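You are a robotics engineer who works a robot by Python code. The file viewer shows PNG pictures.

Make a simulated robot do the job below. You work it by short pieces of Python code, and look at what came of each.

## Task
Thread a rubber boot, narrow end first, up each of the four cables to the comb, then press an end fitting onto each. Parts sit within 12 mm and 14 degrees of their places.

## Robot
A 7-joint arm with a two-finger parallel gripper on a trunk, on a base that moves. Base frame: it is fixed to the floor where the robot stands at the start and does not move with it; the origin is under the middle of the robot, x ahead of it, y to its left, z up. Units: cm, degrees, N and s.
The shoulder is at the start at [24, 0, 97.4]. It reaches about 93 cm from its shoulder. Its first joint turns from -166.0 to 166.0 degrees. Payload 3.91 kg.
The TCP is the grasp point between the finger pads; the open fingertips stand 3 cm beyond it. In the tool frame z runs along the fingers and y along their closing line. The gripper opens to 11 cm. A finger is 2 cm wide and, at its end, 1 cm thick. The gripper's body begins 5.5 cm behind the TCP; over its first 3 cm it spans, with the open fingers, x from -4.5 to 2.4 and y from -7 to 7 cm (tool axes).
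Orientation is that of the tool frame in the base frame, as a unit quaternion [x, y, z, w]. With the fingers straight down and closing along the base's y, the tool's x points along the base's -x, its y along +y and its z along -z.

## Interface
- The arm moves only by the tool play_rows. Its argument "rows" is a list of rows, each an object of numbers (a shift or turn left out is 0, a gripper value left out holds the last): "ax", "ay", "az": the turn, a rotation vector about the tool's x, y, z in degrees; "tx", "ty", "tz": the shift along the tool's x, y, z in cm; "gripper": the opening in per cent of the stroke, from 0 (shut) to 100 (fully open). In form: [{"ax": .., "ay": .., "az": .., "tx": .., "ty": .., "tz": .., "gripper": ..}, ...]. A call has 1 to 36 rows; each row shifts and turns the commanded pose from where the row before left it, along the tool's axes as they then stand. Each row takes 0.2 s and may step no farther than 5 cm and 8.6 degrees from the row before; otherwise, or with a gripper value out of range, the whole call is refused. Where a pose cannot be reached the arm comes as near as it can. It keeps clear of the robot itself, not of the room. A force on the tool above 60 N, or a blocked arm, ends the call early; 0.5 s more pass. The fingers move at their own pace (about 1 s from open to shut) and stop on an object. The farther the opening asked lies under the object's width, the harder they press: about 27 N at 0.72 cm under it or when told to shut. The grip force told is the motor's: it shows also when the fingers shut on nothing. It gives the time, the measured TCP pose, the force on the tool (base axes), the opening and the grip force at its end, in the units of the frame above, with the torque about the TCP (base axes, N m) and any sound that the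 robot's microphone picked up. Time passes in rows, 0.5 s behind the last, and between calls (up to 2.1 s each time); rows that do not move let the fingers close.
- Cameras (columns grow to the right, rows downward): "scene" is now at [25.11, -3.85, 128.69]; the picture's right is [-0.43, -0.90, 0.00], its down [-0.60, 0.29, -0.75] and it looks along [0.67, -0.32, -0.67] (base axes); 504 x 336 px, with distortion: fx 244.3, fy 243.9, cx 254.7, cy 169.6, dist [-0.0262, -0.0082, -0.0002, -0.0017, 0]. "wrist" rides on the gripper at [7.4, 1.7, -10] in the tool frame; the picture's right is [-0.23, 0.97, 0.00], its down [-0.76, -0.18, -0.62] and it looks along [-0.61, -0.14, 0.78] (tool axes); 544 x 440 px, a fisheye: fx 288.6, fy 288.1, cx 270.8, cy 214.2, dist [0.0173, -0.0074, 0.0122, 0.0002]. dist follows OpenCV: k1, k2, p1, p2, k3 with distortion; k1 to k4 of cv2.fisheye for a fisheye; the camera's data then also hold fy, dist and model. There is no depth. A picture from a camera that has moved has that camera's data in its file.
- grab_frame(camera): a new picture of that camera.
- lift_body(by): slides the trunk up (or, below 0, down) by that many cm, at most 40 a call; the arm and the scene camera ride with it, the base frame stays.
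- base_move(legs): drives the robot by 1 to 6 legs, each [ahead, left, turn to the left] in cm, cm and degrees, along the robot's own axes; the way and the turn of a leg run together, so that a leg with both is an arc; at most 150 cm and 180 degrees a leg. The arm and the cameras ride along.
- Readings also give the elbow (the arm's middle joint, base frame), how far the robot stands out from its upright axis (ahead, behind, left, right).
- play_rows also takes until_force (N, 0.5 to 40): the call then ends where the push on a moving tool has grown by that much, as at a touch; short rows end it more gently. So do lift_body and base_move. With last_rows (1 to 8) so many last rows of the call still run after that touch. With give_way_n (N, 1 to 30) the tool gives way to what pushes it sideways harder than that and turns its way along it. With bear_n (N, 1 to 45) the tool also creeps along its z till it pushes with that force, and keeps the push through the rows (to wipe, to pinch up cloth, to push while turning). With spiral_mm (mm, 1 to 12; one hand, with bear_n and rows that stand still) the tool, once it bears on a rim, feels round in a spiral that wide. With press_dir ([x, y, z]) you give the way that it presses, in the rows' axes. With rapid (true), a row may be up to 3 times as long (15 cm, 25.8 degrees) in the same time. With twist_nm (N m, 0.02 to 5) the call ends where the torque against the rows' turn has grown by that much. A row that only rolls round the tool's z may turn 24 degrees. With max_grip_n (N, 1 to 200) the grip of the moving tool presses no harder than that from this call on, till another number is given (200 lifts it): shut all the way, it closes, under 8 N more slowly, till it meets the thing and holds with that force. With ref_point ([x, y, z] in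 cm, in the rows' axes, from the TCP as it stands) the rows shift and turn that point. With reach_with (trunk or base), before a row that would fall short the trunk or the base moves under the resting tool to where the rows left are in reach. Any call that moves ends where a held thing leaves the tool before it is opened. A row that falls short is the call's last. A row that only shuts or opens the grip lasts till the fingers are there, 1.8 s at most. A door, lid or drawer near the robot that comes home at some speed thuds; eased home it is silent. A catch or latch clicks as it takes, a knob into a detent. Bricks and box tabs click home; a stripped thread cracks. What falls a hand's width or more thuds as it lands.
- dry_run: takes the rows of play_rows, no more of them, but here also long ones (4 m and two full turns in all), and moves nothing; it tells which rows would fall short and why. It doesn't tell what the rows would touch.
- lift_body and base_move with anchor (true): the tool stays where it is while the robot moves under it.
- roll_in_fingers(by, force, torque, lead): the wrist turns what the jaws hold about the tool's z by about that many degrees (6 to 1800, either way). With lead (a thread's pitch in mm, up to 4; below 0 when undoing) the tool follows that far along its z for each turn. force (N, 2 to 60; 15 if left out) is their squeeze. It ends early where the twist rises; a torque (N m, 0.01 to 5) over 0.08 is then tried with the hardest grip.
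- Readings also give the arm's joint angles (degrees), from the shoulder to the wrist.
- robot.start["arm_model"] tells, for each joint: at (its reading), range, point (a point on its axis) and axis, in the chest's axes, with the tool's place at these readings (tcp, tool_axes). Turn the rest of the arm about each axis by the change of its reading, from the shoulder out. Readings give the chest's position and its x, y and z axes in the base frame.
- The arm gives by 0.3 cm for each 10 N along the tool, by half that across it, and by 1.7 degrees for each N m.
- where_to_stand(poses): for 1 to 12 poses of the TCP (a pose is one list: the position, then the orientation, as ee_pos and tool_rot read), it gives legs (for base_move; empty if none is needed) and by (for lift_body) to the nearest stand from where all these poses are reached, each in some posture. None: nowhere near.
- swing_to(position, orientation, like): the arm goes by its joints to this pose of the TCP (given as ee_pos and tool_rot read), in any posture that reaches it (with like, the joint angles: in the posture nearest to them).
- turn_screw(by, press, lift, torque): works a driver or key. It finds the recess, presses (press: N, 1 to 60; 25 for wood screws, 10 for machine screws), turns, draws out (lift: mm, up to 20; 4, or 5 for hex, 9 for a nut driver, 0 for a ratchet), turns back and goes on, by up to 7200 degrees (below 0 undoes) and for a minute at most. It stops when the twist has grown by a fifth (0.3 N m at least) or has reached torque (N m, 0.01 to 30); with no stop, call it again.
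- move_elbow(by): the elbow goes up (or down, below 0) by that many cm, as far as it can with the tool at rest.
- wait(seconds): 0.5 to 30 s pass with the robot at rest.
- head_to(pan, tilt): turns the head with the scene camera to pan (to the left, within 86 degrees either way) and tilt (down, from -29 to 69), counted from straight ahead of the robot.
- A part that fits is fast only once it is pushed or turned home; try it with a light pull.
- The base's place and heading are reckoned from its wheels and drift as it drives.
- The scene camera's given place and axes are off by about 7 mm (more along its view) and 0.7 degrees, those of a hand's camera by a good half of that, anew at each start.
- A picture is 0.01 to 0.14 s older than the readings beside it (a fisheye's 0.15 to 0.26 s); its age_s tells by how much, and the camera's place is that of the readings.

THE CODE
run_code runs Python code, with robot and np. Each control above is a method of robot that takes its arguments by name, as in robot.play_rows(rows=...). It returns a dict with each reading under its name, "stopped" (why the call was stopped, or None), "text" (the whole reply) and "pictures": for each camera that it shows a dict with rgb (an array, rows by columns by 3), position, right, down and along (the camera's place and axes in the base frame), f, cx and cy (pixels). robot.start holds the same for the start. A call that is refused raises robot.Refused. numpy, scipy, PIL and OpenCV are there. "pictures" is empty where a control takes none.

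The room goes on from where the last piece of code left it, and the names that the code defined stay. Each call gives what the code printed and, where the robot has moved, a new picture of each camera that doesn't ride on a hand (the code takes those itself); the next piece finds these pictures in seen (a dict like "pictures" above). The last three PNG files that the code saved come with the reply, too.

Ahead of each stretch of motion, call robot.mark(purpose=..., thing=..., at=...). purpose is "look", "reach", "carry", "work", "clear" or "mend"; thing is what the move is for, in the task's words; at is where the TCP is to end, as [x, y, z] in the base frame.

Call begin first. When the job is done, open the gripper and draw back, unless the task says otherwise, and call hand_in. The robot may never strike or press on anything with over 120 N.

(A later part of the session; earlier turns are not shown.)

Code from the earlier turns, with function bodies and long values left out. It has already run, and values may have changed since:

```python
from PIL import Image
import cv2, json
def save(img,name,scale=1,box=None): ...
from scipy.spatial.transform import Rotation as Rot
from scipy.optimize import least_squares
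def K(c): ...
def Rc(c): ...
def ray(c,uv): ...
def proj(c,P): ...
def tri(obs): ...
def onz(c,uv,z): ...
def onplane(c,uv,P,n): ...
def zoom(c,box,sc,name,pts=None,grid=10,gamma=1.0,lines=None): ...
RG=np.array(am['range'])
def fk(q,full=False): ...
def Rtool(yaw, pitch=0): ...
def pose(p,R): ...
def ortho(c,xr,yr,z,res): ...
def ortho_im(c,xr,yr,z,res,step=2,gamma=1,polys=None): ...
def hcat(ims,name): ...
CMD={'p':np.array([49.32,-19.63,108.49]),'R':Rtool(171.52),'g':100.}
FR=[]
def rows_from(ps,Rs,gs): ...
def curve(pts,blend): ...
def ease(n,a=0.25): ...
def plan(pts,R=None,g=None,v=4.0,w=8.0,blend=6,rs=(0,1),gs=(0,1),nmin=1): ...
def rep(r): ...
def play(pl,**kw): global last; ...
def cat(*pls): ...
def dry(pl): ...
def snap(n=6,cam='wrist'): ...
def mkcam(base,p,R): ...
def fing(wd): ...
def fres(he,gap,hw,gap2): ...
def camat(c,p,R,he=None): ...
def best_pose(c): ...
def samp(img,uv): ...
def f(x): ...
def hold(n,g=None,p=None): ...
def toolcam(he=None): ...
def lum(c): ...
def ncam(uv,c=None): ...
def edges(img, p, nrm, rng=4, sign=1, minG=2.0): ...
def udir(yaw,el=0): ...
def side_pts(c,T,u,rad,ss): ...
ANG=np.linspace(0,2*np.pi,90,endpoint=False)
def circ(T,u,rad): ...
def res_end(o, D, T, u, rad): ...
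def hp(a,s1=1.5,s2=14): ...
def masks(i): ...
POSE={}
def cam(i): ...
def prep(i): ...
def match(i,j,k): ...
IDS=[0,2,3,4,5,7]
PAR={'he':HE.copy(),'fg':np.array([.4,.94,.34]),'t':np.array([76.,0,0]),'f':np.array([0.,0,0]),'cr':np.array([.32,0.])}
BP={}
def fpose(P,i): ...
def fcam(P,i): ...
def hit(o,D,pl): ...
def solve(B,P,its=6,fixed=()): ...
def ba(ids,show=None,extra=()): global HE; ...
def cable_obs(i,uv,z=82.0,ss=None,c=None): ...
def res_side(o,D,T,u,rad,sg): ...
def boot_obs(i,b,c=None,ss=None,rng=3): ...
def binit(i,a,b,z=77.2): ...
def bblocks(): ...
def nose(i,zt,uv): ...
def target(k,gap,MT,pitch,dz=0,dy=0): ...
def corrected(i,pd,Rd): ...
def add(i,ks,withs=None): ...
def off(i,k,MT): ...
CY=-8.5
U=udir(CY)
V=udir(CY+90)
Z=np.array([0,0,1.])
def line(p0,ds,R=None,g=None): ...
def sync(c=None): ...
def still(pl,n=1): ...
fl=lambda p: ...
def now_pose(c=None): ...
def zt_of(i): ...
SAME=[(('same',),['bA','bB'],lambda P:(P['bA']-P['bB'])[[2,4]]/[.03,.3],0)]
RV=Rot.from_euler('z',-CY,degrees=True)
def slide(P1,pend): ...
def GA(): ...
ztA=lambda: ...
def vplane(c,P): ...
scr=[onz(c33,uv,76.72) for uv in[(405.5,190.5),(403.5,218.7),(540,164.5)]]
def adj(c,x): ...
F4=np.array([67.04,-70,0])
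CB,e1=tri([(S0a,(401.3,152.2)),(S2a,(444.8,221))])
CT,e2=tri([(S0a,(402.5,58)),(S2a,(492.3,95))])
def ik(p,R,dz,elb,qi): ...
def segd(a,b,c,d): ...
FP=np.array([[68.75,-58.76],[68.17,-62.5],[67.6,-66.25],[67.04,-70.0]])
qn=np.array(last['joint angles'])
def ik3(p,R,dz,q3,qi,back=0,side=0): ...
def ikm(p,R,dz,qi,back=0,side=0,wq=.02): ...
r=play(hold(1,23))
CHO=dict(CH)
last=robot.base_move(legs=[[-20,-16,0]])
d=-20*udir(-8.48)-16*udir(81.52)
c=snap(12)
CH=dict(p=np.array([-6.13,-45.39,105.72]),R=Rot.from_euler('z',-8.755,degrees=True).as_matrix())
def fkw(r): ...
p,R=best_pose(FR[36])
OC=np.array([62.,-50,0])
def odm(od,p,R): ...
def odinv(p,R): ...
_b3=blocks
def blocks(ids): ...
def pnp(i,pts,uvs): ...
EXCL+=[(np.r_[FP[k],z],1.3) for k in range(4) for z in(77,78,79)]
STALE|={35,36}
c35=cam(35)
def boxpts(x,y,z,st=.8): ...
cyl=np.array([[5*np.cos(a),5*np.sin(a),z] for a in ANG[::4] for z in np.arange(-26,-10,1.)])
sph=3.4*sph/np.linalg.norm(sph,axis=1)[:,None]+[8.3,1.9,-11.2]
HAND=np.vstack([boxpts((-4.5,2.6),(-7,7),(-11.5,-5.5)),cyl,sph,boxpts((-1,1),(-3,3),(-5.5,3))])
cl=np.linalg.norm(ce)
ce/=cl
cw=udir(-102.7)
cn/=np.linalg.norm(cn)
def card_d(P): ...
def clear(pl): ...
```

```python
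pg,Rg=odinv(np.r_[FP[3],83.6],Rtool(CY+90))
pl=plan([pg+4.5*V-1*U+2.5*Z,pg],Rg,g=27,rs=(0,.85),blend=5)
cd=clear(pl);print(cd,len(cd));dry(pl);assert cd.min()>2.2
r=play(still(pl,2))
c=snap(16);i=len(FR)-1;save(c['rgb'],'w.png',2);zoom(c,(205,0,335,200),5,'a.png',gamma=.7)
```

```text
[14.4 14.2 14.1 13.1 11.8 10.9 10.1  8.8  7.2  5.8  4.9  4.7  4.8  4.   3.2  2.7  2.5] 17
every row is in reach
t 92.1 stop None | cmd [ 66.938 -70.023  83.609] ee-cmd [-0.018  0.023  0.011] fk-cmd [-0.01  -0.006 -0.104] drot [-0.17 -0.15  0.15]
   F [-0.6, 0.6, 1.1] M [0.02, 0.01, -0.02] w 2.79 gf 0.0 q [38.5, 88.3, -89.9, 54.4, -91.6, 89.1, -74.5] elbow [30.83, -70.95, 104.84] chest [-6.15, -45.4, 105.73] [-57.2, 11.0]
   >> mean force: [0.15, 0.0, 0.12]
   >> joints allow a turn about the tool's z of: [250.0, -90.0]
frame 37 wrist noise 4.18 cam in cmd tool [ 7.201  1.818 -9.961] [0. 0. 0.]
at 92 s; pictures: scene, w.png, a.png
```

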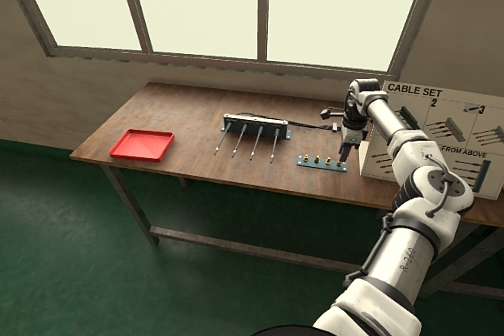

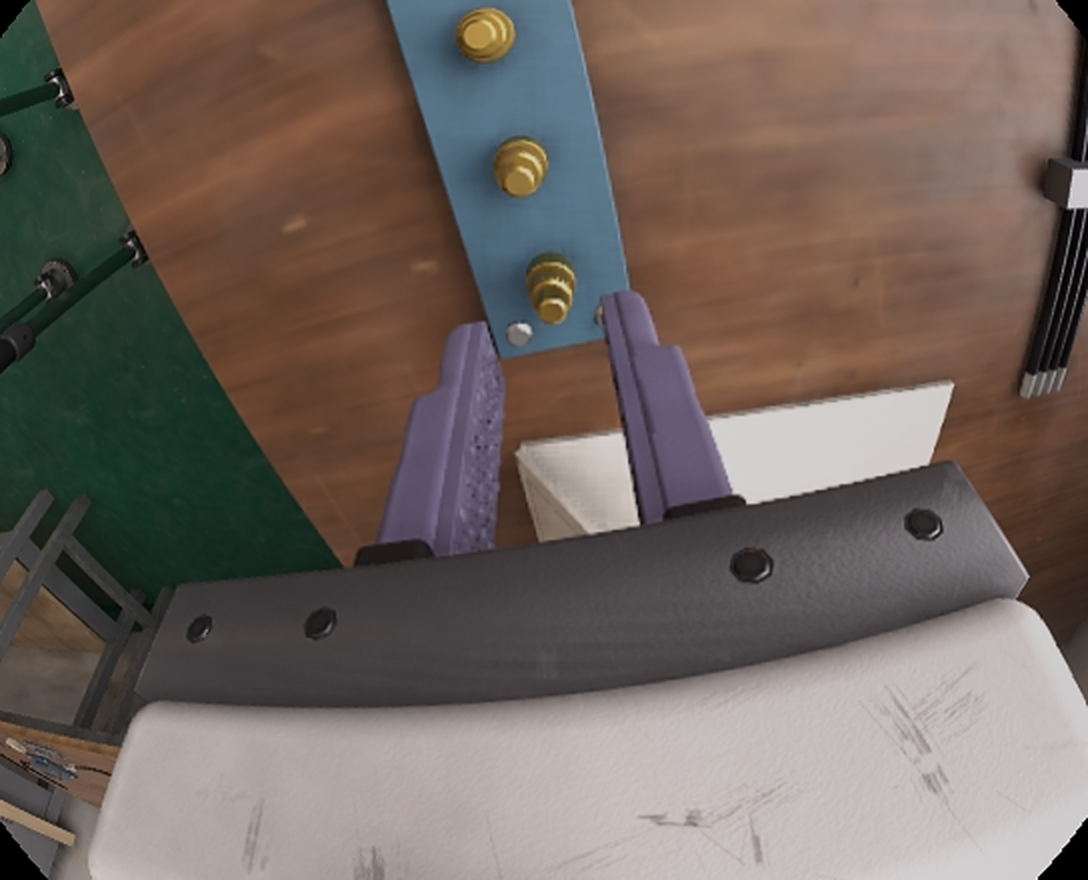

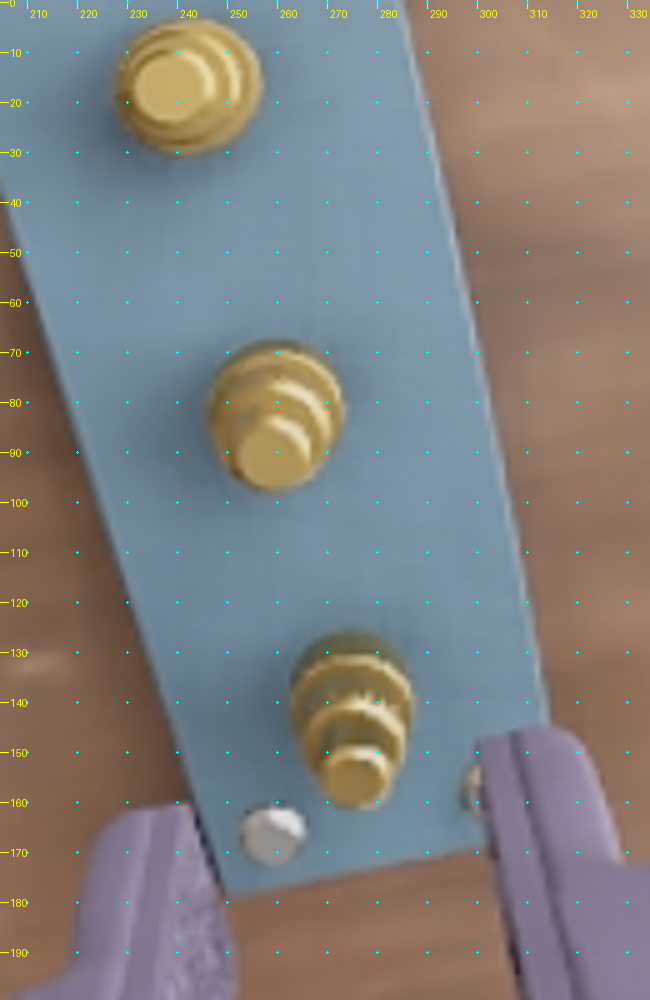

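```python
PAR[37]=np.r_[PAR['od'][:3],0,0,0];POSE[37]=fpose(PAR,37)
add(37,[],[27,33,35,36,30,31]);ba(IDS,show=[36,37],extra=bblocks()+SAME)
def sdf_fit(rr,hh,sh):
    r1,h1,r2,h2,r3,h3=sh
    def cy(r,a,b,ch):
        dx=rr-r+ch;dz=np.maximum(a-hh,hh-b)+ch
        return np.hypot(np.maximum(dx,0),np.maximum(dz,0))+np.minimum(np.maximum(dx,dz),0)-ch
    return np.minimum(np.minimum(cy(r1,0,h1,.06),cy(r2,0,h2,.1)),cy(r3,0,h3,.1))
def ray_sdf(o,D,B,ax,sh):
    # B: mouth centre, ax: from mouth to nipple
    t=(D@(B+1.4*ax-o))[:,None]+np.linspace(-2,2,201)[None];P=o+D[:,None]*t[...,None]-B;hh=P@ax;rr=np.sqrt(np.maximum((P**2).sum(-1)-hh**2,0))
    return sdf_fit(rr,hh,sh).min(1)/np.linalg.norm(B+ax-o)*288
def outline(c,B,ax,sh):
    u0=proj(c,B+1.4*ax);h=int(2.2*300/np.linalg.norm(B+ax-c['position']))+2;Vv,Uu=np.mgrid[-h:h+1,-h:h+1];uv=np.stack([Uu+round(u0[0]),Vv+round(u0[1])],-1).astype(float)
    sd=ray_sdf(c['position'],ncam(uv)@Rc(c).T,B,ax,sh).reshape(Uu.shape);gy,gx=np.gradient(sd);g=np.hypot(gx,gy)+1e-9;m=np.abs(sd/g)<.5
    n=np.stack([gx,gy],-1)[m]/g[m][:,None];return uv[m]-n*(sd/g)[m][:,None],n
SH=np.array([.78,.75,.62,1.7,.39,2.7]);ZB=76.66
fr=[(27,0),(27,1),(33,0),(33,1),(33,2),(33,3),(35,0),(35,1),(35,2),(35,3),(37,1),(37,2),(37,3)]
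def yel(i):
    a=FR[i]['rgb'];return 200*((a[...,0]+a[...,1]*2)/3-a[...,2])/(a.mean(-1)+10)
for it in range(3):
    FO=[]
    for i,k in fr:
        p,n=outline(cam(i),np.r_[FP[k],ZB],Z,SH);e,ok=edges(yel(i),p,n,3,-1,4);FO.append((cam(i)['position'],ncam(e[ok])@Rc(cam(i)).T,k,e[ok]))
    f=lambda x:np.concatenate([ray_sdf(o,D,np.r_[x[2*k:2*k+2],x[8]],Z,x[9:15])-x[15] for o,D,k,_ in FO]+[[x[15]*10]])
    o_=least_squares(f,np.r_[FP.ravel(),ZB,SH,0],loss='soft_l1',f_scale=.4,x_scale=.1,max_nfev=15)
    FP=o_.x[:8].reshape(4,2);ZB=o_.x[8];SH=o_.x[9:15];print(FP.ravel(),ZB,SH,o_.x[15],np.median(np.abs(o_.fun)))
zoom(FR[37],(235,60,305,170),9,'a.png',pts=np.vstack([outline(cam(37),np.r_[FP[k],ZB],Z,SH)[0][::2] for k in(2,3)]),gamma=.7)
zoom(FR[33],(400,170,500,230),11,'b.png',pts=np.vstack([outline(cam(33),np.r_[FP[k],ZB],Z,SH)[0][::2] for k in(0,1)]),gamma=.7)
p,R=POSE[37];print(R.T@(np.r_[FP[3],ZB]-p))
print('plate corner',tri([(cam(37),(250,178.7)),(cam(35),(495,158.5))]),tri([(cam(33),(393.7,227.3)),(cam(36),(158,33))]),'card',RV.apply(onz(cam(37),(257.5,226),76.5)-F4))
```

```text
[(27, 15, 0), (33, 30, 0), (35, 93, 0), (36, 59, 0), (30, 30, 0), (31, 31, 0)]
{'prior': 0.49, 'he': 0.59, 'pl': 0.21, 'cp': 0.03, 't': 0.71, 'f': 0.42, 'cab': 0.38, 'od': 0.04, 'bp': 0.11, 'boot': 0.61, 'same': 1.91}
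36 [ 0.108  0.027 -0.067  0.028  0.024 -0.007] +- [0.029 0.03  0.02  0.017 0.018 0.018]
od [ 0.043 -0.01   0.001 -0.089] +- [0.075 0.074 0.053 0.08 ]
37 [ 0.007 -0.019  0.005  0.027  0.104 -0.093] +- [0.04  0.047 0.021 0.042 0.037 0.022]
he [ 0.043 -0.256  0.003 -0.604  0.19   0.481] +- [0.027 0.015 0.053 0.029 0.03  0.033]
fg [0.177 0.93  0.147] +- [0.043 0.016 0.054]
t [76.042 -0.036 -0.011] +- [0.054 0.028 0.022]
f [ 0.239 -0.001  0.006] +- [0.126 0.082 0.03 ]
cr [ 0.305 -0.157] +- [0.003 0.052]
('c', 0) [ 64.261 -28.473  82.041  -8.692   0.99 ] +- [0.027 0.02  0.055 0.164 0.683]
('c', 1) [ 63.353 -34.396  82.039  -8.43    0.409] +- [0.028 0.021 0.055 0.199 0.524]
('c', 2) [ 62.453 -40.324  82.026  -8.502   0.161] +- [0.03  0.023 0.054 0.142 0.289]
('c', 3) [ 61.561 -46.25   82.027  -8.615  -0.073] +- [0.032 0.025 0.055 0.163 0.428]
bD [70.164  3.427 77.2   88.836 -0.   ] +- [1.    0.028 1.    5.    5.   ]
bB [ 78.212  -3.437  77.069 -39.306  -1.717] +- [0.021 0.022 0.058 0.098 0.264]
bC [ 78.514  -7.329  77.076 -12.423  -1.354] +- [0.02  0.022 0.056 0.136 0.221]
bA [ 79.786   6.177  77.032 -27.135  -1.307] +- [0.023 0.026 0.058 0.188 0.287]
br [0.708] +- [0.003]
[ 68.748 -58.736  68.219 -62.492  67.643 -66.255  67.073 -69.995] 76.66167641203852 [0.771 0.915 0.64  1.781 0.47  2.564] -0.6376154823296253 0.20348079766774574
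[ 68.746 -58.736  68.218 -62.492  67.643 -66.252  67.072 -69.993] 76.66166132452092 [0.773 0.918 0.641 1.784 0.467 2.575] -0.6601011670372097 0.206356366056895
[ 68.748 -58.737  68.218 -62.492  67.644 -66.252  67.073 -69.992] 76.6627975777185 [0.772 0.926 0.64  1.78  0.469 2.572] -0.6507516047436332 0.20788291275563725
[0.145 0.097 6.897]
plate corner (array([ 64.443, -72.269,  76.907]), [0.087, 0.087]) (array([ 66.805, -55.652,  76.584]), [0.01, 0.01]) card [-2.993 -7.17  76.5  ]
at 92 s; pictures: a.png, b.png
```

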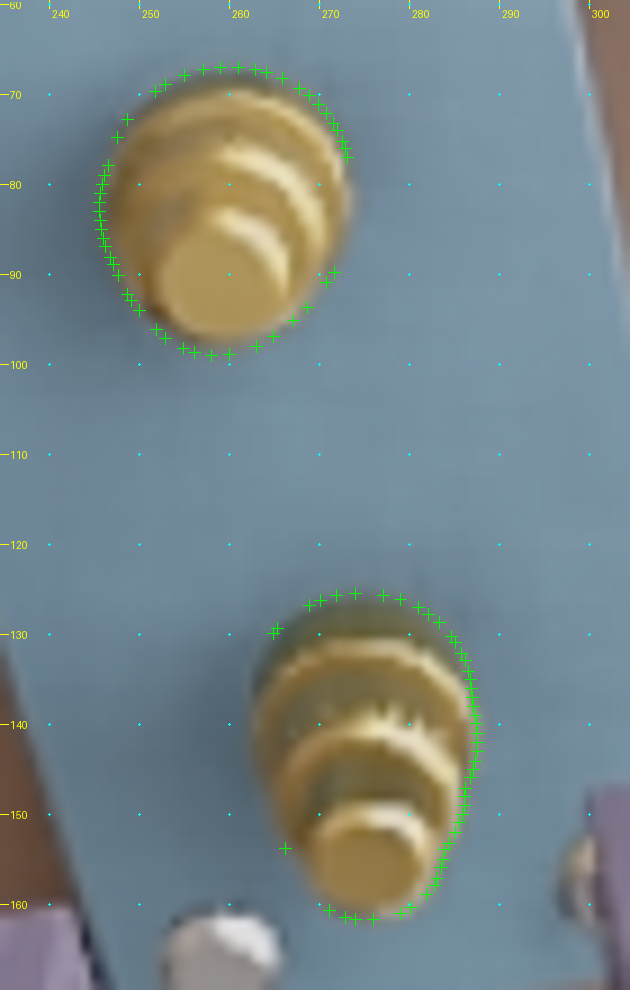

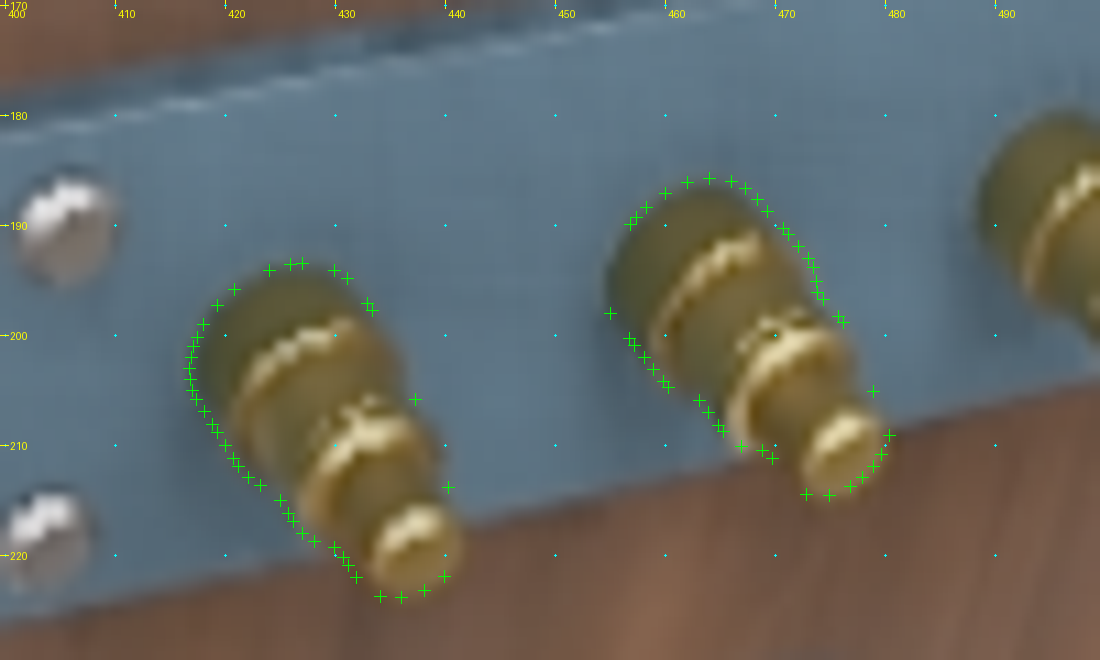

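```python
p,R=POSE[37];G=np.r_[FP[3],79.76];Gc=CMD['p']+G-p
r=play(plan([Gc+2.5*Z,Gc],v=.5,blend=.5),until_force=4)
if not r['stopped'] and abs(r['force'][2])<2.5:
    r=play(hold(4,0),max_grip_n=200)
c=snap(16);save(c['rgb'],'w.png',2);zoom(c,(225,130,325,230),9,'a.png',gamma=.7)
```

```text
t 94.5 stop None | cmd [ 67.048 -69.913  79.809] ee-cmd [-0.038 -0.127  0.021] fk-cmd [-0.023 -0.047 -0.058] drot [-0.17 -0.15  0.15]
   F [-0.8, 0.3, 0.2] M [-0.02, -0.03, -0.01] w 2.79 gf 0.1 q [37.9, 85.5, -91.4, 53.2, -92.9, 86.2, -74.9] elbow [30.85, -70.38, 102.47] chest [-6.15, -45.41, 105.73] [-57.2, 11.0]
   >> joints allow a turn about the tool's z of: [250.0, -90.0]
t 95.9 stop None | cmd [ 67.048 -69.913  79.809] ee-cmd [-0.068  0.043  0.111] fk-cmd [-0.032 -0.19   0.047] drot [-0.17 -0.15  0.15]
   F [0.3, 0.3, 0.5] M [0.0, 0.02, 0.03] w 1.37 gf 27.0 q [38.0, 85.6, -91.4, 53.2, -92.9, 86.2, -74.9] elbow [30.77, -70.56, 102.89] chest [-6.15, -45.41, 105.73] [-57.2, 11.0]
   >> mean force: [-0.13, 0.12, 0.02]
   >> joints allow a turn about the tool's z of: [250.0, -90.0]
frame 38 wrist noise 4.91 cam in cmd tool [  7.287   1.653 -10.021] [0. 0. 0.]
at 96 s; pictures: scene, w.png, a.png
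```

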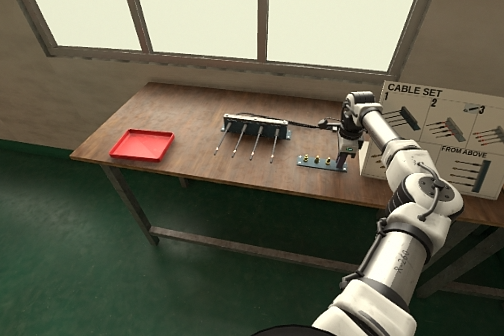

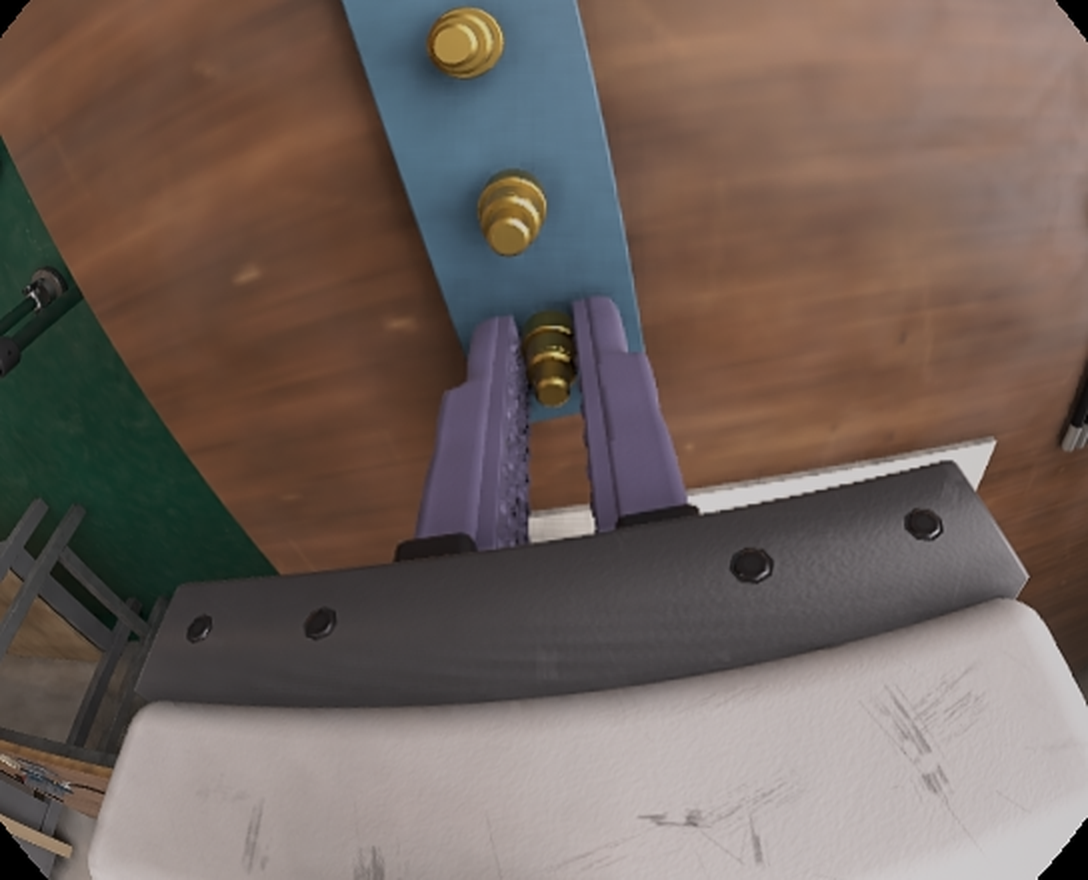

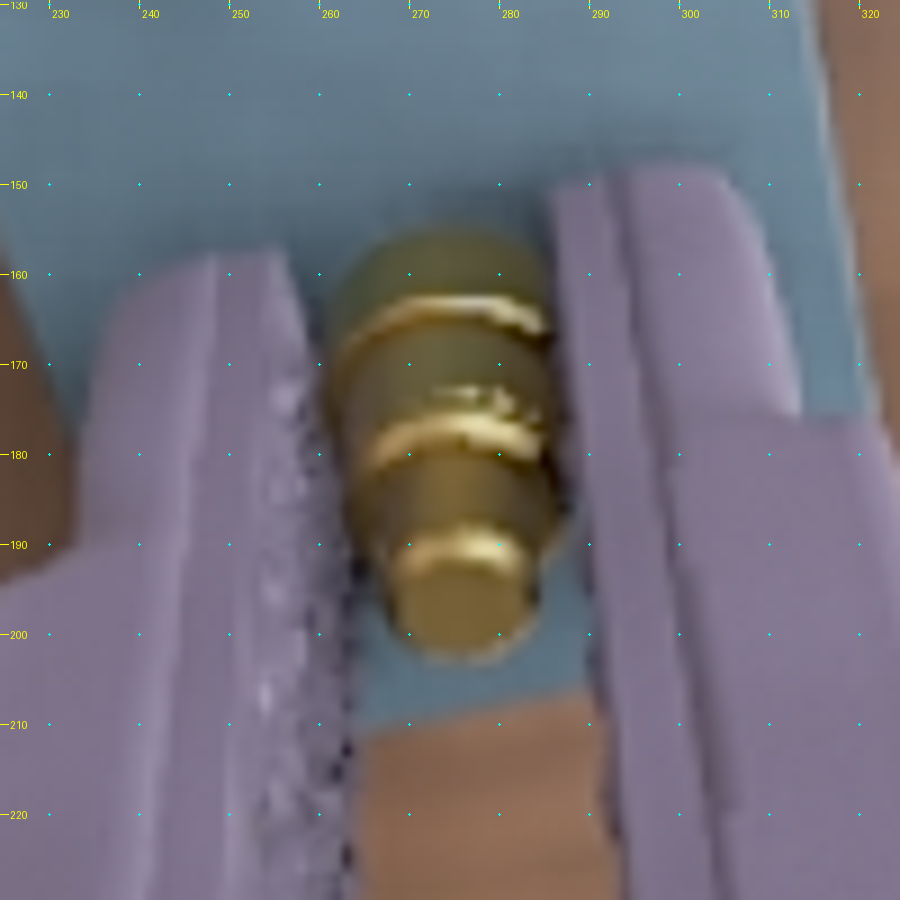

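```python
PAR[38]=np.r_[PAR['od'][:3],0,0,0];POSE[38]=fpose(PAR,38)
add(38,[],[35,36,37,30]);
import io,contextlib
def baq(i,extra=()):
    with contextlib.redirect_stdout(io.StringIO()) as s_: ba(IDS,show=[i],extra=bblocks()+SAME+list(extra))
    print('\n'.join(l for l in s_.getvalue().split('\n') if l.startswith(('{',str(i),'od','he'))))
baq(38)
p,R=POSE[38];print('fitting in tool',R.T@(np.r_[FP[3],ZB]-p),R.T@Z)
tc=toolcam();print('nipple top',onz(tc,(275.7,196.8),p[2]-ZB-2.55))
for k,uv in[(2,(253.7,118)),(1,(225.5,22))]: print(onz(cam(38),uv,ZB+2.55),FP[k])
def cab_d(P):
    out=[]
    for k in range(4):
        d=P-PAR[('c',k)][:3];a=d@U;out.append(np.linalg.norm(d-np.outer(np.clip(a,0,20),U),axis=1).min()-.3)
    return min(out)
def table_d(P):
    a=(P-PAR[('c',0)][:3])@U+4.8;return np.hypot(np.minimum(a,0),np.maximum(P[:,2]-76.05,0)).min()
def ikc(p,R,qi,wq=.02): return ikm(p,R,0,qi,0,0,wq)
qa,_,_=ikc(np.array([64,-63,87.]),Rtool(CY+90),np.array(last['joint angles']))
T=PAR[('c',0)][:3]
pb=T-7*U+1.5*Z
qb,pts,e=ikc(pb,Rtool(CY,90),np.array([40,40,-100,112,-55,-75,-100.]));print(qa.round(0),qb.round(0),pts[3],e)
for t in np.linspace(0,1,21):
    q=qa+(qb-qa)*t;a,Tm,pts=fk(q,True);a=CH['p']+CH['R']@a;Tm=CH['R']@Tm;pts=CH['p']+pts@CH['R'].T;Hh=a+HAND@Tm.T;FA=pts[4]+np.outer(np.linspace(0,1,20),pts[5]-pts[4])
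    l0=np.array([64,-63,87.]);dl=(pb-l0)/np.linalg.norm(pb-l0)
    print(round(t,2),a.round(1),'card %.1f cab %.1f table %.1f forearm-table %.1f off-line %.1f'%(card_d(Hh).min(),cab_d(Hh),table_d(Hh),table_d(FA),np.linalg.norm(np.cross(a-l0,dl))))
```

```text
[(35, 92, 0), (36, 56, 0), (37, 129, 0), (30, 31, 0)]
{'prior': 0.51, 'he': 0.58, 'pl': 0.19, 'cp': 0.03, 't': 0.72, 'f': 0.42, 'cab': 0.38, 'od': 0.08, 'bp': 0.11, 'boot': 0.6, 'same': 1.9}
od [ 0.075  0.018 -0.003 -0.087] +- [0.061 0.062 0.042 0.059]
38 [ 0.077  0.034 -0.004  0.021  0.08  -0.085] +- [0.04  0.046 0.02  0.036 0.032 0.022]
he [ 0.041 -0.255  0.002 -0.596  0.184  0.474] +- [0.027 0.015 0.053 0.027 0.03  0.032]
fitting in tool [ 0.014 -0.01   3.203] [-0.003  0.    -1.   ]
nipple top [-0.07  -0.021  0.653]
[ 67.637 -66.237  79.213] [ 67.644 -66.252]
[ 68.191 -62.468  79.213] [ 68.218 -62.492]
[ 42.  92. -90.  72. -88.  91. -60.] [  28.   38.  -95.  112.  -48.  -80. -105.] [ 23.218 -57.195  77.016] 0.0001531081832197856
0.0 [ 64. -63.  87.] card 9.3 cab 14.4 table 7.9 forearm-table 31.3 off-line 0.0
0.05 [ 65.6 -58.5  84.7] card 13.3 cab 9.6 table 5.3 forearm-table 28.9 off-line 3.1
0.1 [ 66.9 -53.9  83. ] card 16.6 cab 4.4 table 3.3 forearm-table 26.5 off-line 5.5
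0.15 [ 67.8 -49.2  81.9] card 18.8 cab 0.0 table 2.0 forearm-table 24.2 off-line 7.4
0.2 [ 68.4 -44.7  81.4] card 19.9 cab -0.1 table 1.4 forearm-table 22.0 off-line 8.7
0.25 [ 68.8 -40.3  81.4] card 20.9 cab -0.2 table 1.3 forearm-table 20.0 off-line 9.6
0.3 [ 68.9 -36.4  81.8] card 22.1 cab -0.3 table 1.9 forearm-table 18.1 off-line 10.1
0.35 [ 68.8 -32.9  82.7] card 23.6 cab -0.2 table 2.3 forearm-table 16.3 off-line 10.4
0.4 [ 68.6 -29.9  83.8] card 25.3 cab -0.2 table 2.2 forearm-table 14.7 off-line 10.6
0.45 [ 68.2 -27.4  85. ] card 27.2 cab -0.2 table 2.5 forearm-table 13.3 off-line 10.8
0.5 [ 67.8 -25.6  86.3] card 29.2 cab 0.3 table 3.0 forearm-table 12.1 off-line 11.0
0.55 [ 67.4 -24.3  87.4] card 31.3 cab -0.0 table 3.6 forearm-table 11.4 off-line 11.2
0.6 [ 66.9 -23.5  88.4] card 33.5 cab 1.0 table 4.1 forearm-table 11.3 off-line 11.3
0.65 [ 66.3 -23.2  89.1] card 36.0 cab 1.8 table 4.8 forearm-table 11.8 off-line 11.2
0.7 [ 65.6 -23.2  89.5] card 38.8 cab 2.4 table 5.4 forearm-table 12.8 off-line 10.8
0.75 [ 64.8 -23.6  89.4] card 41.4 cab 2.7 table 5.9 forearm-table 14.1 off-line 10.1
0.8 [ 63.9 -24.2  89. ] card 42.0 cab 3.0 table 6.2 forearm-table 15.8 off-line 9.0
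0.85 [ 62.7 -25.   88.1] card 42.8 cab 3.8 table 6.4 forearm-table 17.7 off-line 7.4
0.9 [ 61.2 -25.8  86.9] card 43.2 cab 4.2 table 6.1 forearm-table 19.7 off-line 5.3
0.95 [ 59.5 -26.7  85.3] card 43.4 cab 2.9 table 6.3 forearm-table 21.8 off-line 2.9
1.0 [ 57.3 -27.4  83.5] card 44.0 cab 3.7 table 6.5 forearm-table 23.9 off-line 0.0
at 96 s; pictures: none, as the robot has not moved
```

```python
def simswing(qa,qb,verbose=False):
    A=[];o=[]
    for t in np.linspace(0,1,31):
        q=qa+(qb-qa)*t;a,Tm,pts=fk(q,True);a=CH['p']+CH['R']@a;Tm=CH['R']@Tm;pts=CH['p']+pts@CH['R'].T;Hh=a+HAND@Tm.T;FA=pts[4]+np.outer(np.linspace(0,1,20),pts[5]-pts[4])
        A.append(a);o.append([card_d(Hh).min(),cab_d(Hh),table_d(Hh),table_d(FA)])
    A=np.array(A);dl=A[-1]-A[0];dl/=np.linalg.norm(dl)
    print('   card,cab,table,forearm',np.min(o,0).round(1),'off',np.linalg.norm(np.cross(A-A[0],dl),axis=1).max().round(1),'sink',(min(A[0,2],A[-1,2])-A[:,2].min()).round(1))
    if verbose: print(A[::3].round(1))
for pa in([60,-61,94.],[56,-61,93.],[62,-62,97.]):
    qa,_,_=ikc(np.array(pa),Rtool(CY+90),np.array(last['joint angles']))
    for pb in(T-9*U+4*Z,T-8*U+7*Z):
        qb,pts,e=ikc(pb,Rtool(CY,90),np.array([40,40,-90,112,-45,-75,-100.]));print(pa,pb.round(1),qa.round(0),qb.round(0),pts[3].round(0));simswing(qa,qb)
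```

```text
[60, -61, 94.0] [ 55.4 -27.1  86. ] [ 47. 100. -88.  83. -81.  93. -54.] [  28.   38.  -95.  117.  -48.  -83. -109.] [ 23. -57.  77.]
   card,cab,table,forearm [14.1  2.2  8.  16. ] off 12.7 sink 0.0
[60, -61, 94.0] [ 56.3 -27.3  89. ] [ 47. 100. -88.  83. -81.  93. -54.] [  25.   41.  -90.  119.  -44.  -85. -111.] [ 25. -57.  78.]
   card,cab,table,forearm [14.1  3.1  9.3 18.3] off 12.6 sink 0.0
[56, -61, 93.0] [ 55.4 -27.1  86. ] [ 53.  99. -87.  93. -81.  92. -50.] [  28.   38.  -95.  117.  -48.  -83. -109.] [ 23. -57.  77.]
   card,cab,table,forearm [15.7  3.6  8.8 17.7] off 13.0 sink 0.0
[56, -61, 93.0] [ 56.3 -27.3  89. ] [ 53.  99. -87.  93. -81.  92. -50.] [  25.   41.  -90.  119.  -44.  -85. -111.] [ 25. -57.  78.]
   card,cab,table,forearm [15.7  4.6  9.8 19.9] off 12.9 sink 0.0
[62, -62, 97.0] [ 55.4 -27.1  86. ] [ 44. 102. -87.  75. -79.  96. -58.] [  28.   38.  -95.  117.  -48.  -83. -109.] [ 23. -57.  77.]
   card,cab,table,forearm [13.4  2.6  8.1 15.1] off 13.3 sink 0.0
[62, -62, 97.0] [ 56.3 -27.3  89. ] [ 44. 102. -87.  75. -79.  96. -58.] [  25.   41.  -90.  119.  -44.  -85. -111.] [ 25. -57.  78.]
   card,cab,table,forearm [13.4  4.4 10.4 17.5] off 13.3 sink 0.0
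at 96 s; pictures: none, as the robot has not moved
```

```python
robot.mark(purpose='carry',thing='end fitting',at=fl(T-3.8*U))
p0=CMD['p'].copy();up=([p0+z*Z for z in(.2,.6,1.2,2.0)],[CMD['R']]*4,[0]*4)
CMD['p']=p0+2*Z;pl=plan([p0+4*Z,[54,-60,95]],blend=2);CMD['p']=p0
pl=cat(up,pl);print(clear(pl));assert clear(pl).min()>2.2
r=play(pl)
c=snap(8);save(c['rgb'],'a.png',2)
assert r['width']>1.2 and not r['stopped']
pb=T-11*U+7*Z
qb,pts,e=ikc(pb,Rtool(CY,90),np.array([35,40,-92,118,-45,-80,-108.]));print(qb,pts[3]);simswing(np.array(r['joint angles']),qb,True)
S6=snap(6,'scene');zoom(S6,(285,140,365,185),12,'b.png')
```

```text
[ 2.4  2.5  2.5  2.5  2.7  4.   6.6  9.9 13.5 17.  18.4]
t 98.6 stop None | cmd [ 54. -60.  95.] ee-cmd [-0.02 -0.13 -0.27] fk-cmd [-0.081 -0.213 -0.415] drot [ 0.17  0.15 -0.02]
   F [-0.3, 0.2, -0.6] M [-0.02, -0.03, -0.02] w 1.37 gf 27.3 q [55.0, 94.7, -80.8, 97.5, -83.9, 98.6, -47.0] elbow [22.65, -77.74, 109.82] chest [-6.11, -45.4, 106.28] [-57.2, 11.0]
   >> joints allow a turn about the tool's z of: [230.0, -120.0]
frame 39 wrist noise 2.83 cam in cmd tool [ 7.144  1.865 -9.82 ] [0. 0. 0.]
[  26.417   38.111  -93.01   122.349  -46.6    -86.993 -113.217] [ 23.822 -56.749  77.277]
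   card,cab,table,forearm [18.1  6.2 11.1 21.2] off 14.2 sink 0.0
[[ 53.9 -60.2  94.4]
 [ 57.  -50.4  91.4]
 [ 58.7 -40.8  91.1]
 [ 59.2 -32.7  93. ]
 [ 59.3 -26.7  96. ]
 [ 59.2 -23.4  99.1]
 [ 59.3 -22.2 101.1]
 [ 59.3 -22.8 101.1]
 [ 58.7 -24.1  98.9]
 [ 57.  -25.6  94.6]
 [ 53.4 -26.8  89. ]]
frame 40 scene noise 0.68 cam in cmd tool [  7.339 -50.104 -41.94 ] [0. 0. 0.]
at 99 s; pictures: scene, a.png, b.png
```

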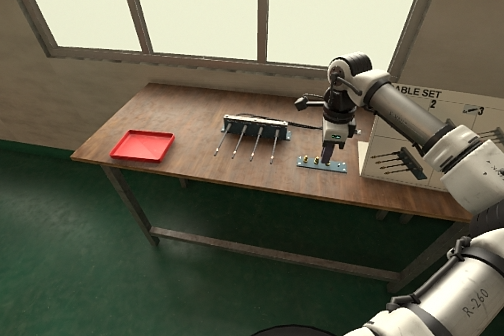

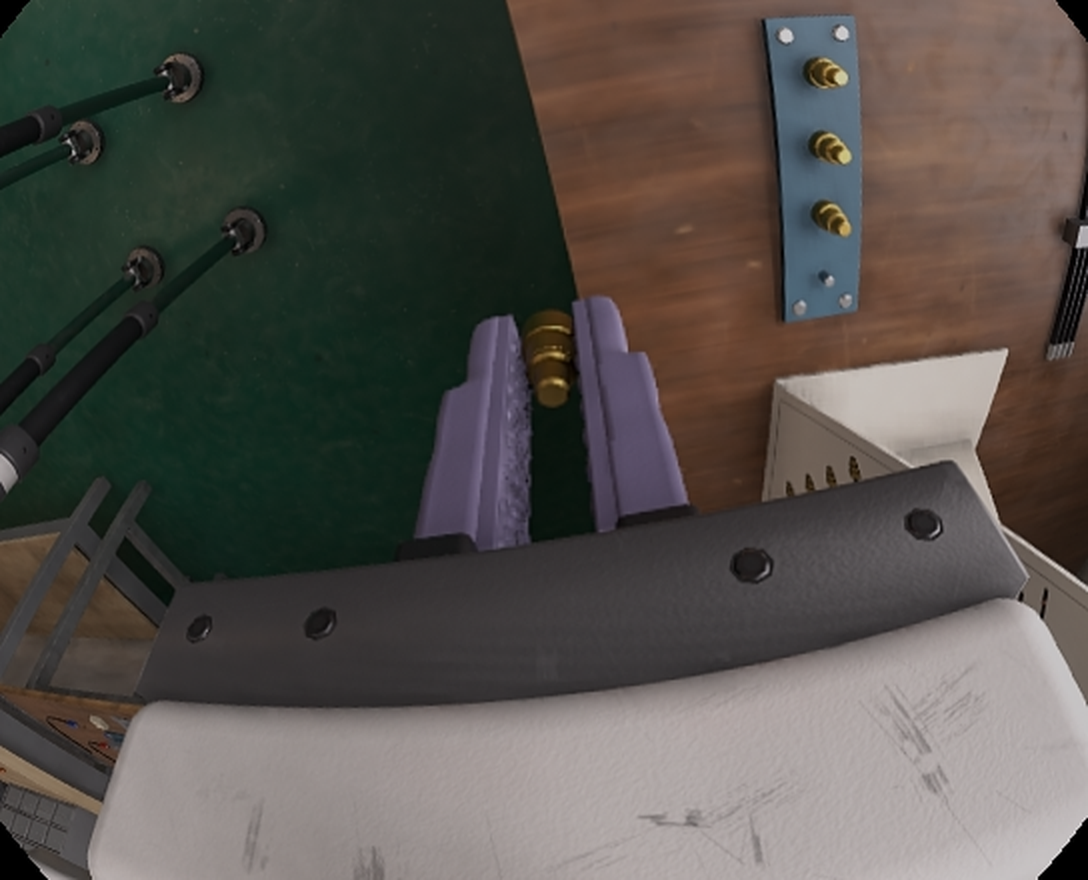

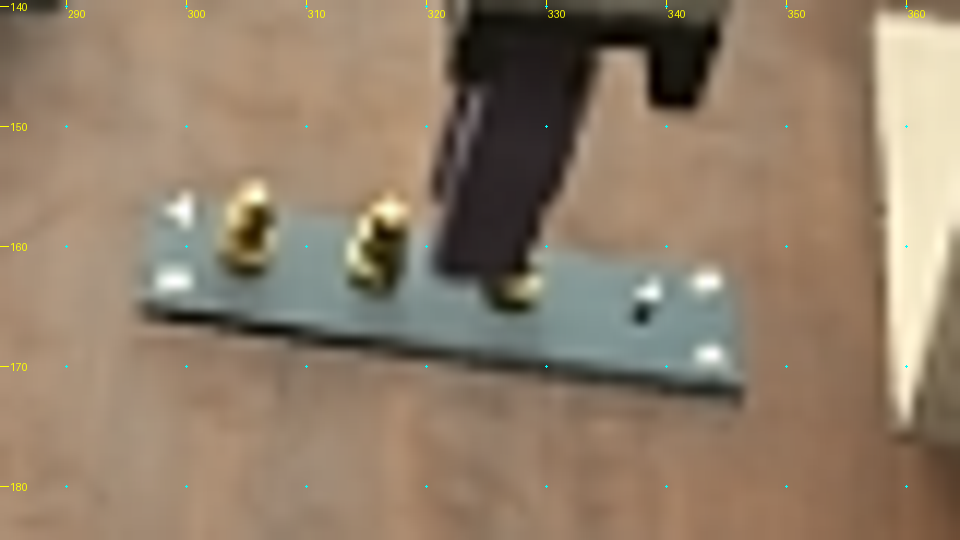

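```python
def fkw(r):
    p,T=fk(r['joint angles'])
    if 'CH' in r: C=r['CH'];return C['p']+C['R']@p,C['R']@T
    return np.r_[CH['p'][:2],r['chest position'][2]]+CH['R']@p,CH['R']@T
pq,Rq=odinv(pb,Rtool(CY,90));P_=pose(pq,Rq)
last=robot.swing_to(position=P_[:3],orientation=P_[3:],like=[float(x) for x in qb])
CMD.update(p=pq,R=Rq);rep(last)
c=snap(12);save(c['rgb'],'w.png',2)
```

```text
Traceback (most recent call last):
  File "code64", line 7, in <module>
    last=robot.swing_to(position=P_[:3],orientation=P_[3:],like=[float(x) for x in qb])
Refused: it found no way there; nothing moved
at 99 s; pictures: scene
```

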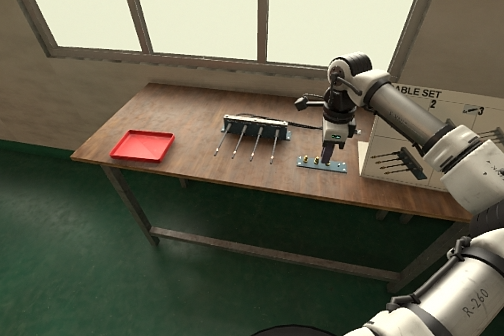

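```python
print(CMD)
for tgt in(pq,T-7*U,PAR[('c',3)][:3]-7*U):
    pl=plan([tgt],Rq);print(len(pl[0]));dry(pl);print()
print(robot.where_to_stand(poses=[P_,pose(T-4*U,Rq),pose(PAR[('c',3)][:3]-4*U,Rq)])['text'])
```

```text
{'p': array([ 54., -60.,  95.]), 'R': array([[ 0.148,  0.989,  0.   ],
       [ 0.989, -0.148,  0.   ],
       [ 0.   ,  0.   , -1.   ]]), 'g': np.float64(0.0)}
19
would fall short: row 13, 14, 15, 16, 17, 18, 19 (row 13: joint 5 at its end (1 is at the shoulder); short by 2.0 cm and 7.0 degrees; another posture of the arm reaches the last pose; with reach_with the robot looks for a place from which the rows are in reach)

19
would fall short: row 12, 13, 14, 15, 16, 17, 18, 19 (row 12: joint 5 at its end (1 is at the shoulder); short by 0.9 cm and 3.0 degrees; another posture of the arm reaches the last pose; with reach_with the robot looks for a place from which the rows are in reach)

19
would fall short: row 14, 15, 16 (row 14: joint 5 at its end (1 is at the shoulder); short by 1.2 cm and 7.0 degrees; another posture of the arm reaches the last pose; with reach_with the robot looks for a place from which the rows are in reach)

legs: []
by: 0.0
at 99 s; pictures: scene
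```

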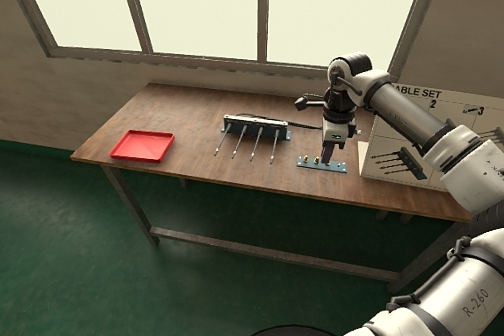

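```python
qa=np.array(last['joint angles']);T4=PAR[('c',3)][:3]
def fkW(q):
    a,Tm=fk(q);return CH['p']+[0,0,.55]+CH['R']@a,CH['R']@Tm
for nm,pb_ in[('c1',pb),('c4',T4-11*U+7*Z)]:
    for q3 in(-50,-70,-90,-105):
        q,pts,e=ik3(pb_,Rtool(CY,90),0,q3,np.array([35,40,q3,118,-45,-80,-108.]));print(nm,q.round(0),pts[3].round(0),round(e,2));simswing(qa,q)
def jpath(qa,qb,n,pend,Rend):
    u=ease(n,.12);P=[fkW(qa+(qb-qa)*t) for t in u];e0=CMD['p']-fkW(qa)[0];e1=pend-fkW(qb)[0]
    ps=[p+e0*(1-t)+e1*t for (p,R),t in zip(P,u)];Rs=[Rot.from_matrix(R).as_matrix() for p,R in P];Rs[-1]=Rend
    return ps,Rs,[0]*n
for nm,pb_ in[('c1',pb),('c4',T4-9*U+3*Z)]:
    qb_,pts,e=ikc(pb_,Rtool(CY,90),np.array([45,45,-100,118,-45,-70,-108.]));print(nm,qb_.round(0));simswing(qa,qb_)
    pl=jpath(qa,qb_,30,pb_,Rtool(CY,90));rw=rows_from(*pl);print('max step',max(np.linalg.norm([r_['ax'],r_['ay'],r_['az']]) for r_ in rw),max(np.linalg.norm([r_['tx'],r_['ty'],r_['tz']]) for r_ in rw))
    dry(cat(pl,([np.r_[FP[2],86]],[Rtool(CY-20)],[0])))
```

```text
c1 [   0.    7.  -50.  122.  -59.  -61. -133.] [ 11. -45.  70.] 0.0
   card,cab,table,forearm [18.1  8.1 12.4 21.6] off 22.2 sink 0.0
c1 [  17.   12.  -70.  122.  -57.  -66. -130.] [ 13. -48.  71.] 0.0
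   card,cab,table,forearm [18.1  6.7 11.7 20.9] off 16.8 sink 0.0
c1 [  27.   32.  -90.  122.  -49.  -83. -117.] [ 21. -55.  75.] 0.0
   card,cab,table,forearm [18.1  6.1 11.  20.8] off 14.1 sink 0.0
c1 [  21.   65. -105.  122.  -29. -104.  -92.] [ 33. -60.  90.] 0.0
   card,cab,table,forearm [18.1  7.  12.3 23. ] off 14.8 sink 0.0
c4 [  37.  -18.  -50.  139.  -19.  -36. -179.] [ -1. -38.  71.] 0.0
   card,cab,table,forearm [18.1  8.  12.4 22.5] off 22.8 sink 0.0
c4 [  70.  -46.  -67.  139.   13.  -35. -232.] [  2. -22.  80.] 0.76
   card,cab,table,forearm [18.1  7.4 10.7 18.4] off 14.5 sink 0.2
c4 [  69.   16.  -97.  137.  -31.  -62. -144.] [  9. -56.  71.] 2.87
   card,cab,table,forearm [18.1  5.2  9.6 20.3] off 9.2 sink 3.2
c4 [  70.   42. -110.  138.  -36.  -70. -116.] [ 12. -69.  78.] 1.55
   card,cab,table,forearm [18.1  4.6  9.2 20.9] off 9.4 sink 1.6
c1 [  26.   38.  -93.  122.  -46.  -87. -113.]
   card,cab,table,forearm [18.1  6.2 11.2 21.2] off 14.2 sink 0.0
max step 8.394455668333427 3.8807069392679385
every row is in reach
c4 [  68.   51. -117.  132.  -42.  -70. -100.]
   card,cab,table,forearm [18.1  3.3  7.9 18.6] off 10.3 sink 0.0
max step 6.4502333047970755 2.6275687699581454
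would fall short: row 31 (row 31: joint 2, 5 at its end (1 is at the shoulder); short by 22.7 cm and 80.0 degrees; another posture of the arm reaches the last pose; with reach_with the robot looks for a place from which the rows are in reach)
at 99 s; pictures: scene
```

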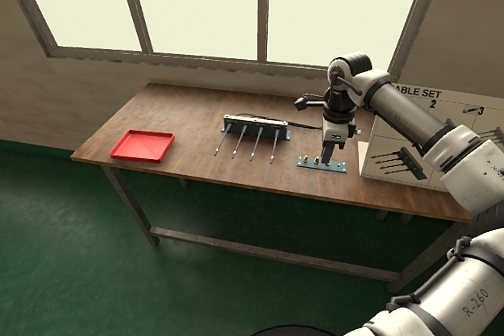

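```python
qb_,pts,e=ikc(pb,Rtool(CY,90),np.array([45,45,-100,118,-45,-70,-108.]))
n=31;pl=jpath(qa,qb_,n,pb,Rq);u=ease(n,.12)
pe,_=odinv(T-5.2*U,Rq)
wgt=np.clip((u-.62)/.38,0,1);wgt=wgt**2*(2-wgt)
ps=[p+(pe-1.0*U+.5*Z-pb)*w_ for p,w_ in zip(pl[0],wgt)]
pl=cat((ps,pl[1],pl[2]),([pe-.45*U+.1*Z,pe-.1*U,pe,pe,pe],[Rq]*5,[0]*5))
print(np.array([cab_d(p+HAND@R.T) for p,R in zip(pl[0],pl[1])]).round(1),np.array([table_d(p+HAND@R.T) for p,R in zip(pl[0],pl[1])]).min())
t_=robot.dry_run(rows=rows_from(*cat(tuple(x[:34] for x in pl),([np.r_[FP[2],86]],[Rtool(CY-20)],[0]))))['text'];print(t_)
if t_.startswith('every'):
    r=play(pl)
    c=snap(16);save(c['rgb'],'w.png',2)
```

```text
[15.9 13.8 11.1  8.4  6.9  7.1  7.   8.   8.4  9.8 10.5 11.3 11.8 12.5 12.9 13.5 13.7 13.9 14.1 14.1 13.4 12.5 11.3  9.8  8.3  7.3  6.8  4.1  2.7  2.7  3.
  2.5  2.1  2.   2.   2. ] 4.9938349078537385
every row is in reach
t 106.5 stop None | cmd [ 59.009 -27.727  82.044] ee-cmd [ 0.011 -0.103 -0.044] fk-cmd [-0.054 -0.093  0.049] drot [-0.01 -0.08  0.14]
   F [-0.2, 0.3, 0.3] M [-0.03, -0.01, -0.02] w 1.37 gf 27.1 q [-106.9, 53.5, 103.1, 109.2, -151.6, 6.7, -79.7] elbow [3.25, -18.09, 83.69] chest [-6.12, -45.4, 105.44] [-56.9, 11.3]
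   >> mean force: [-0.03, -0.29, 0.06]
   >> joints allow a turn about the tool's z of: [330.0, -100.0]
frame 41 wrist noise 4.88 cam in cmd tool [  7.196   1.925 -10.056] [0. 0. 0.]
at 106 s; pictures: scene, w.png
```

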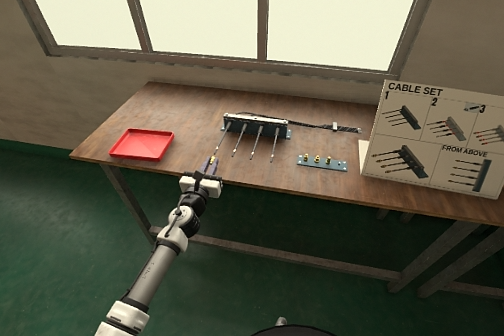

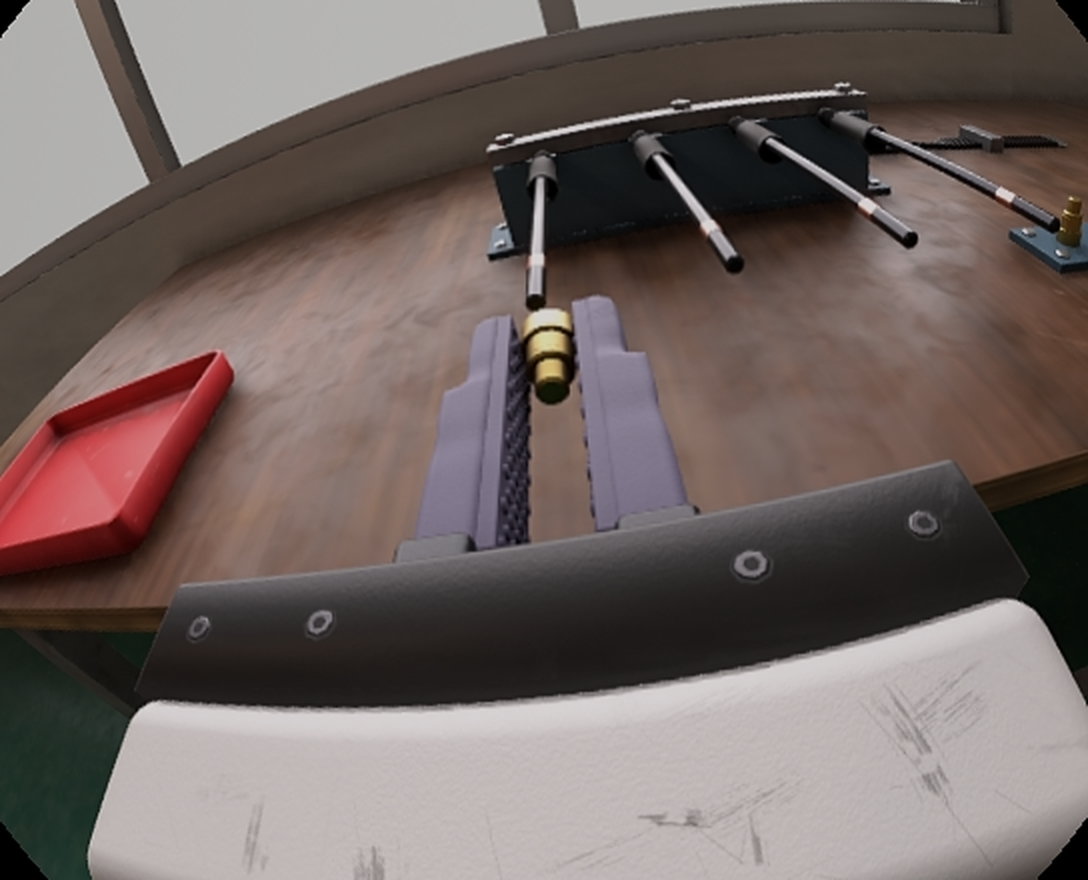

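```python
def cable_obs2(i,T,ss=None,rng=2.5):
    c=cam(i);img=FR[i]['rgb'][...,0]*.6+FR[i]['rgb'][...,1]*.4
    p,n=side_pts(c,T,U,.3,np.arange(.2,1.9,.15) if ss is None else ss);e,ok=edges(img,p,n,rng);sg=np.repeat([1,-1],len(p)//2)
    w_=T-c['position'];w_=w_-(w_@U)*U;w_/=np.linalg.norm(w_);nn=np.cross(U,w_);an=np.radians(np.linspace(-40,40,7))
    p=proj(c,T+.28*(np.outer(np.cos(an),w_)+np.outer(np.sin(an),nn)));n=p-proj(c,T);n/=np.linalg.norm(n,axis=1)[:,None]
    e2,ok2=edges(img,p,n,rng)
    return e[ok],e2[ok2],sg[ok]
i=41;PAR[i]=np.r_[PAR['od'][:3],0,0,-.08]
TP=np.array([PAR[('c',k)][:3] for k in range(4)])
pnp(i,TP,[(267.5,149),(367,132),(455,119.3),(527.5,111.3)])
ob=[cable_obs2(i,TP[k]) for k in range(4)]
ims=[]
for k in range(4):
    u_,v_=proj(cam(i),TP[k]).astype(int);zoom(FR[i],(u_-26,v_-28,u_+14,v_+16),10,'a.png',pts=np.vstack(ob[k][:2]),gamma=.6);ims.append(Image.open('a.png').copy())
hcat(ims,'a.png')
zoom(FR[i],(225,115,325,215),9,'b.png',gamma=.7)
prep(i);print([(j,match(j,i,'t')) for j in(13,20,21,22,27,35,12,18)])
```

```text
pnp [ 0.072 -0.333 -0.14   0.092 -0.002  0.627] [-0.7  0.6  0.7 -1.   1.9 -0.2 -2.3  1.2 -0.  -0.4 -0.9  0.6 -0.   1.2]
[(13, 1), (20, 1), (21, 8), (22, 4), (27, 0), (35, 7), (12, 9), (18, 12)]
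at 106 s; pictures: a.png, b.png
```

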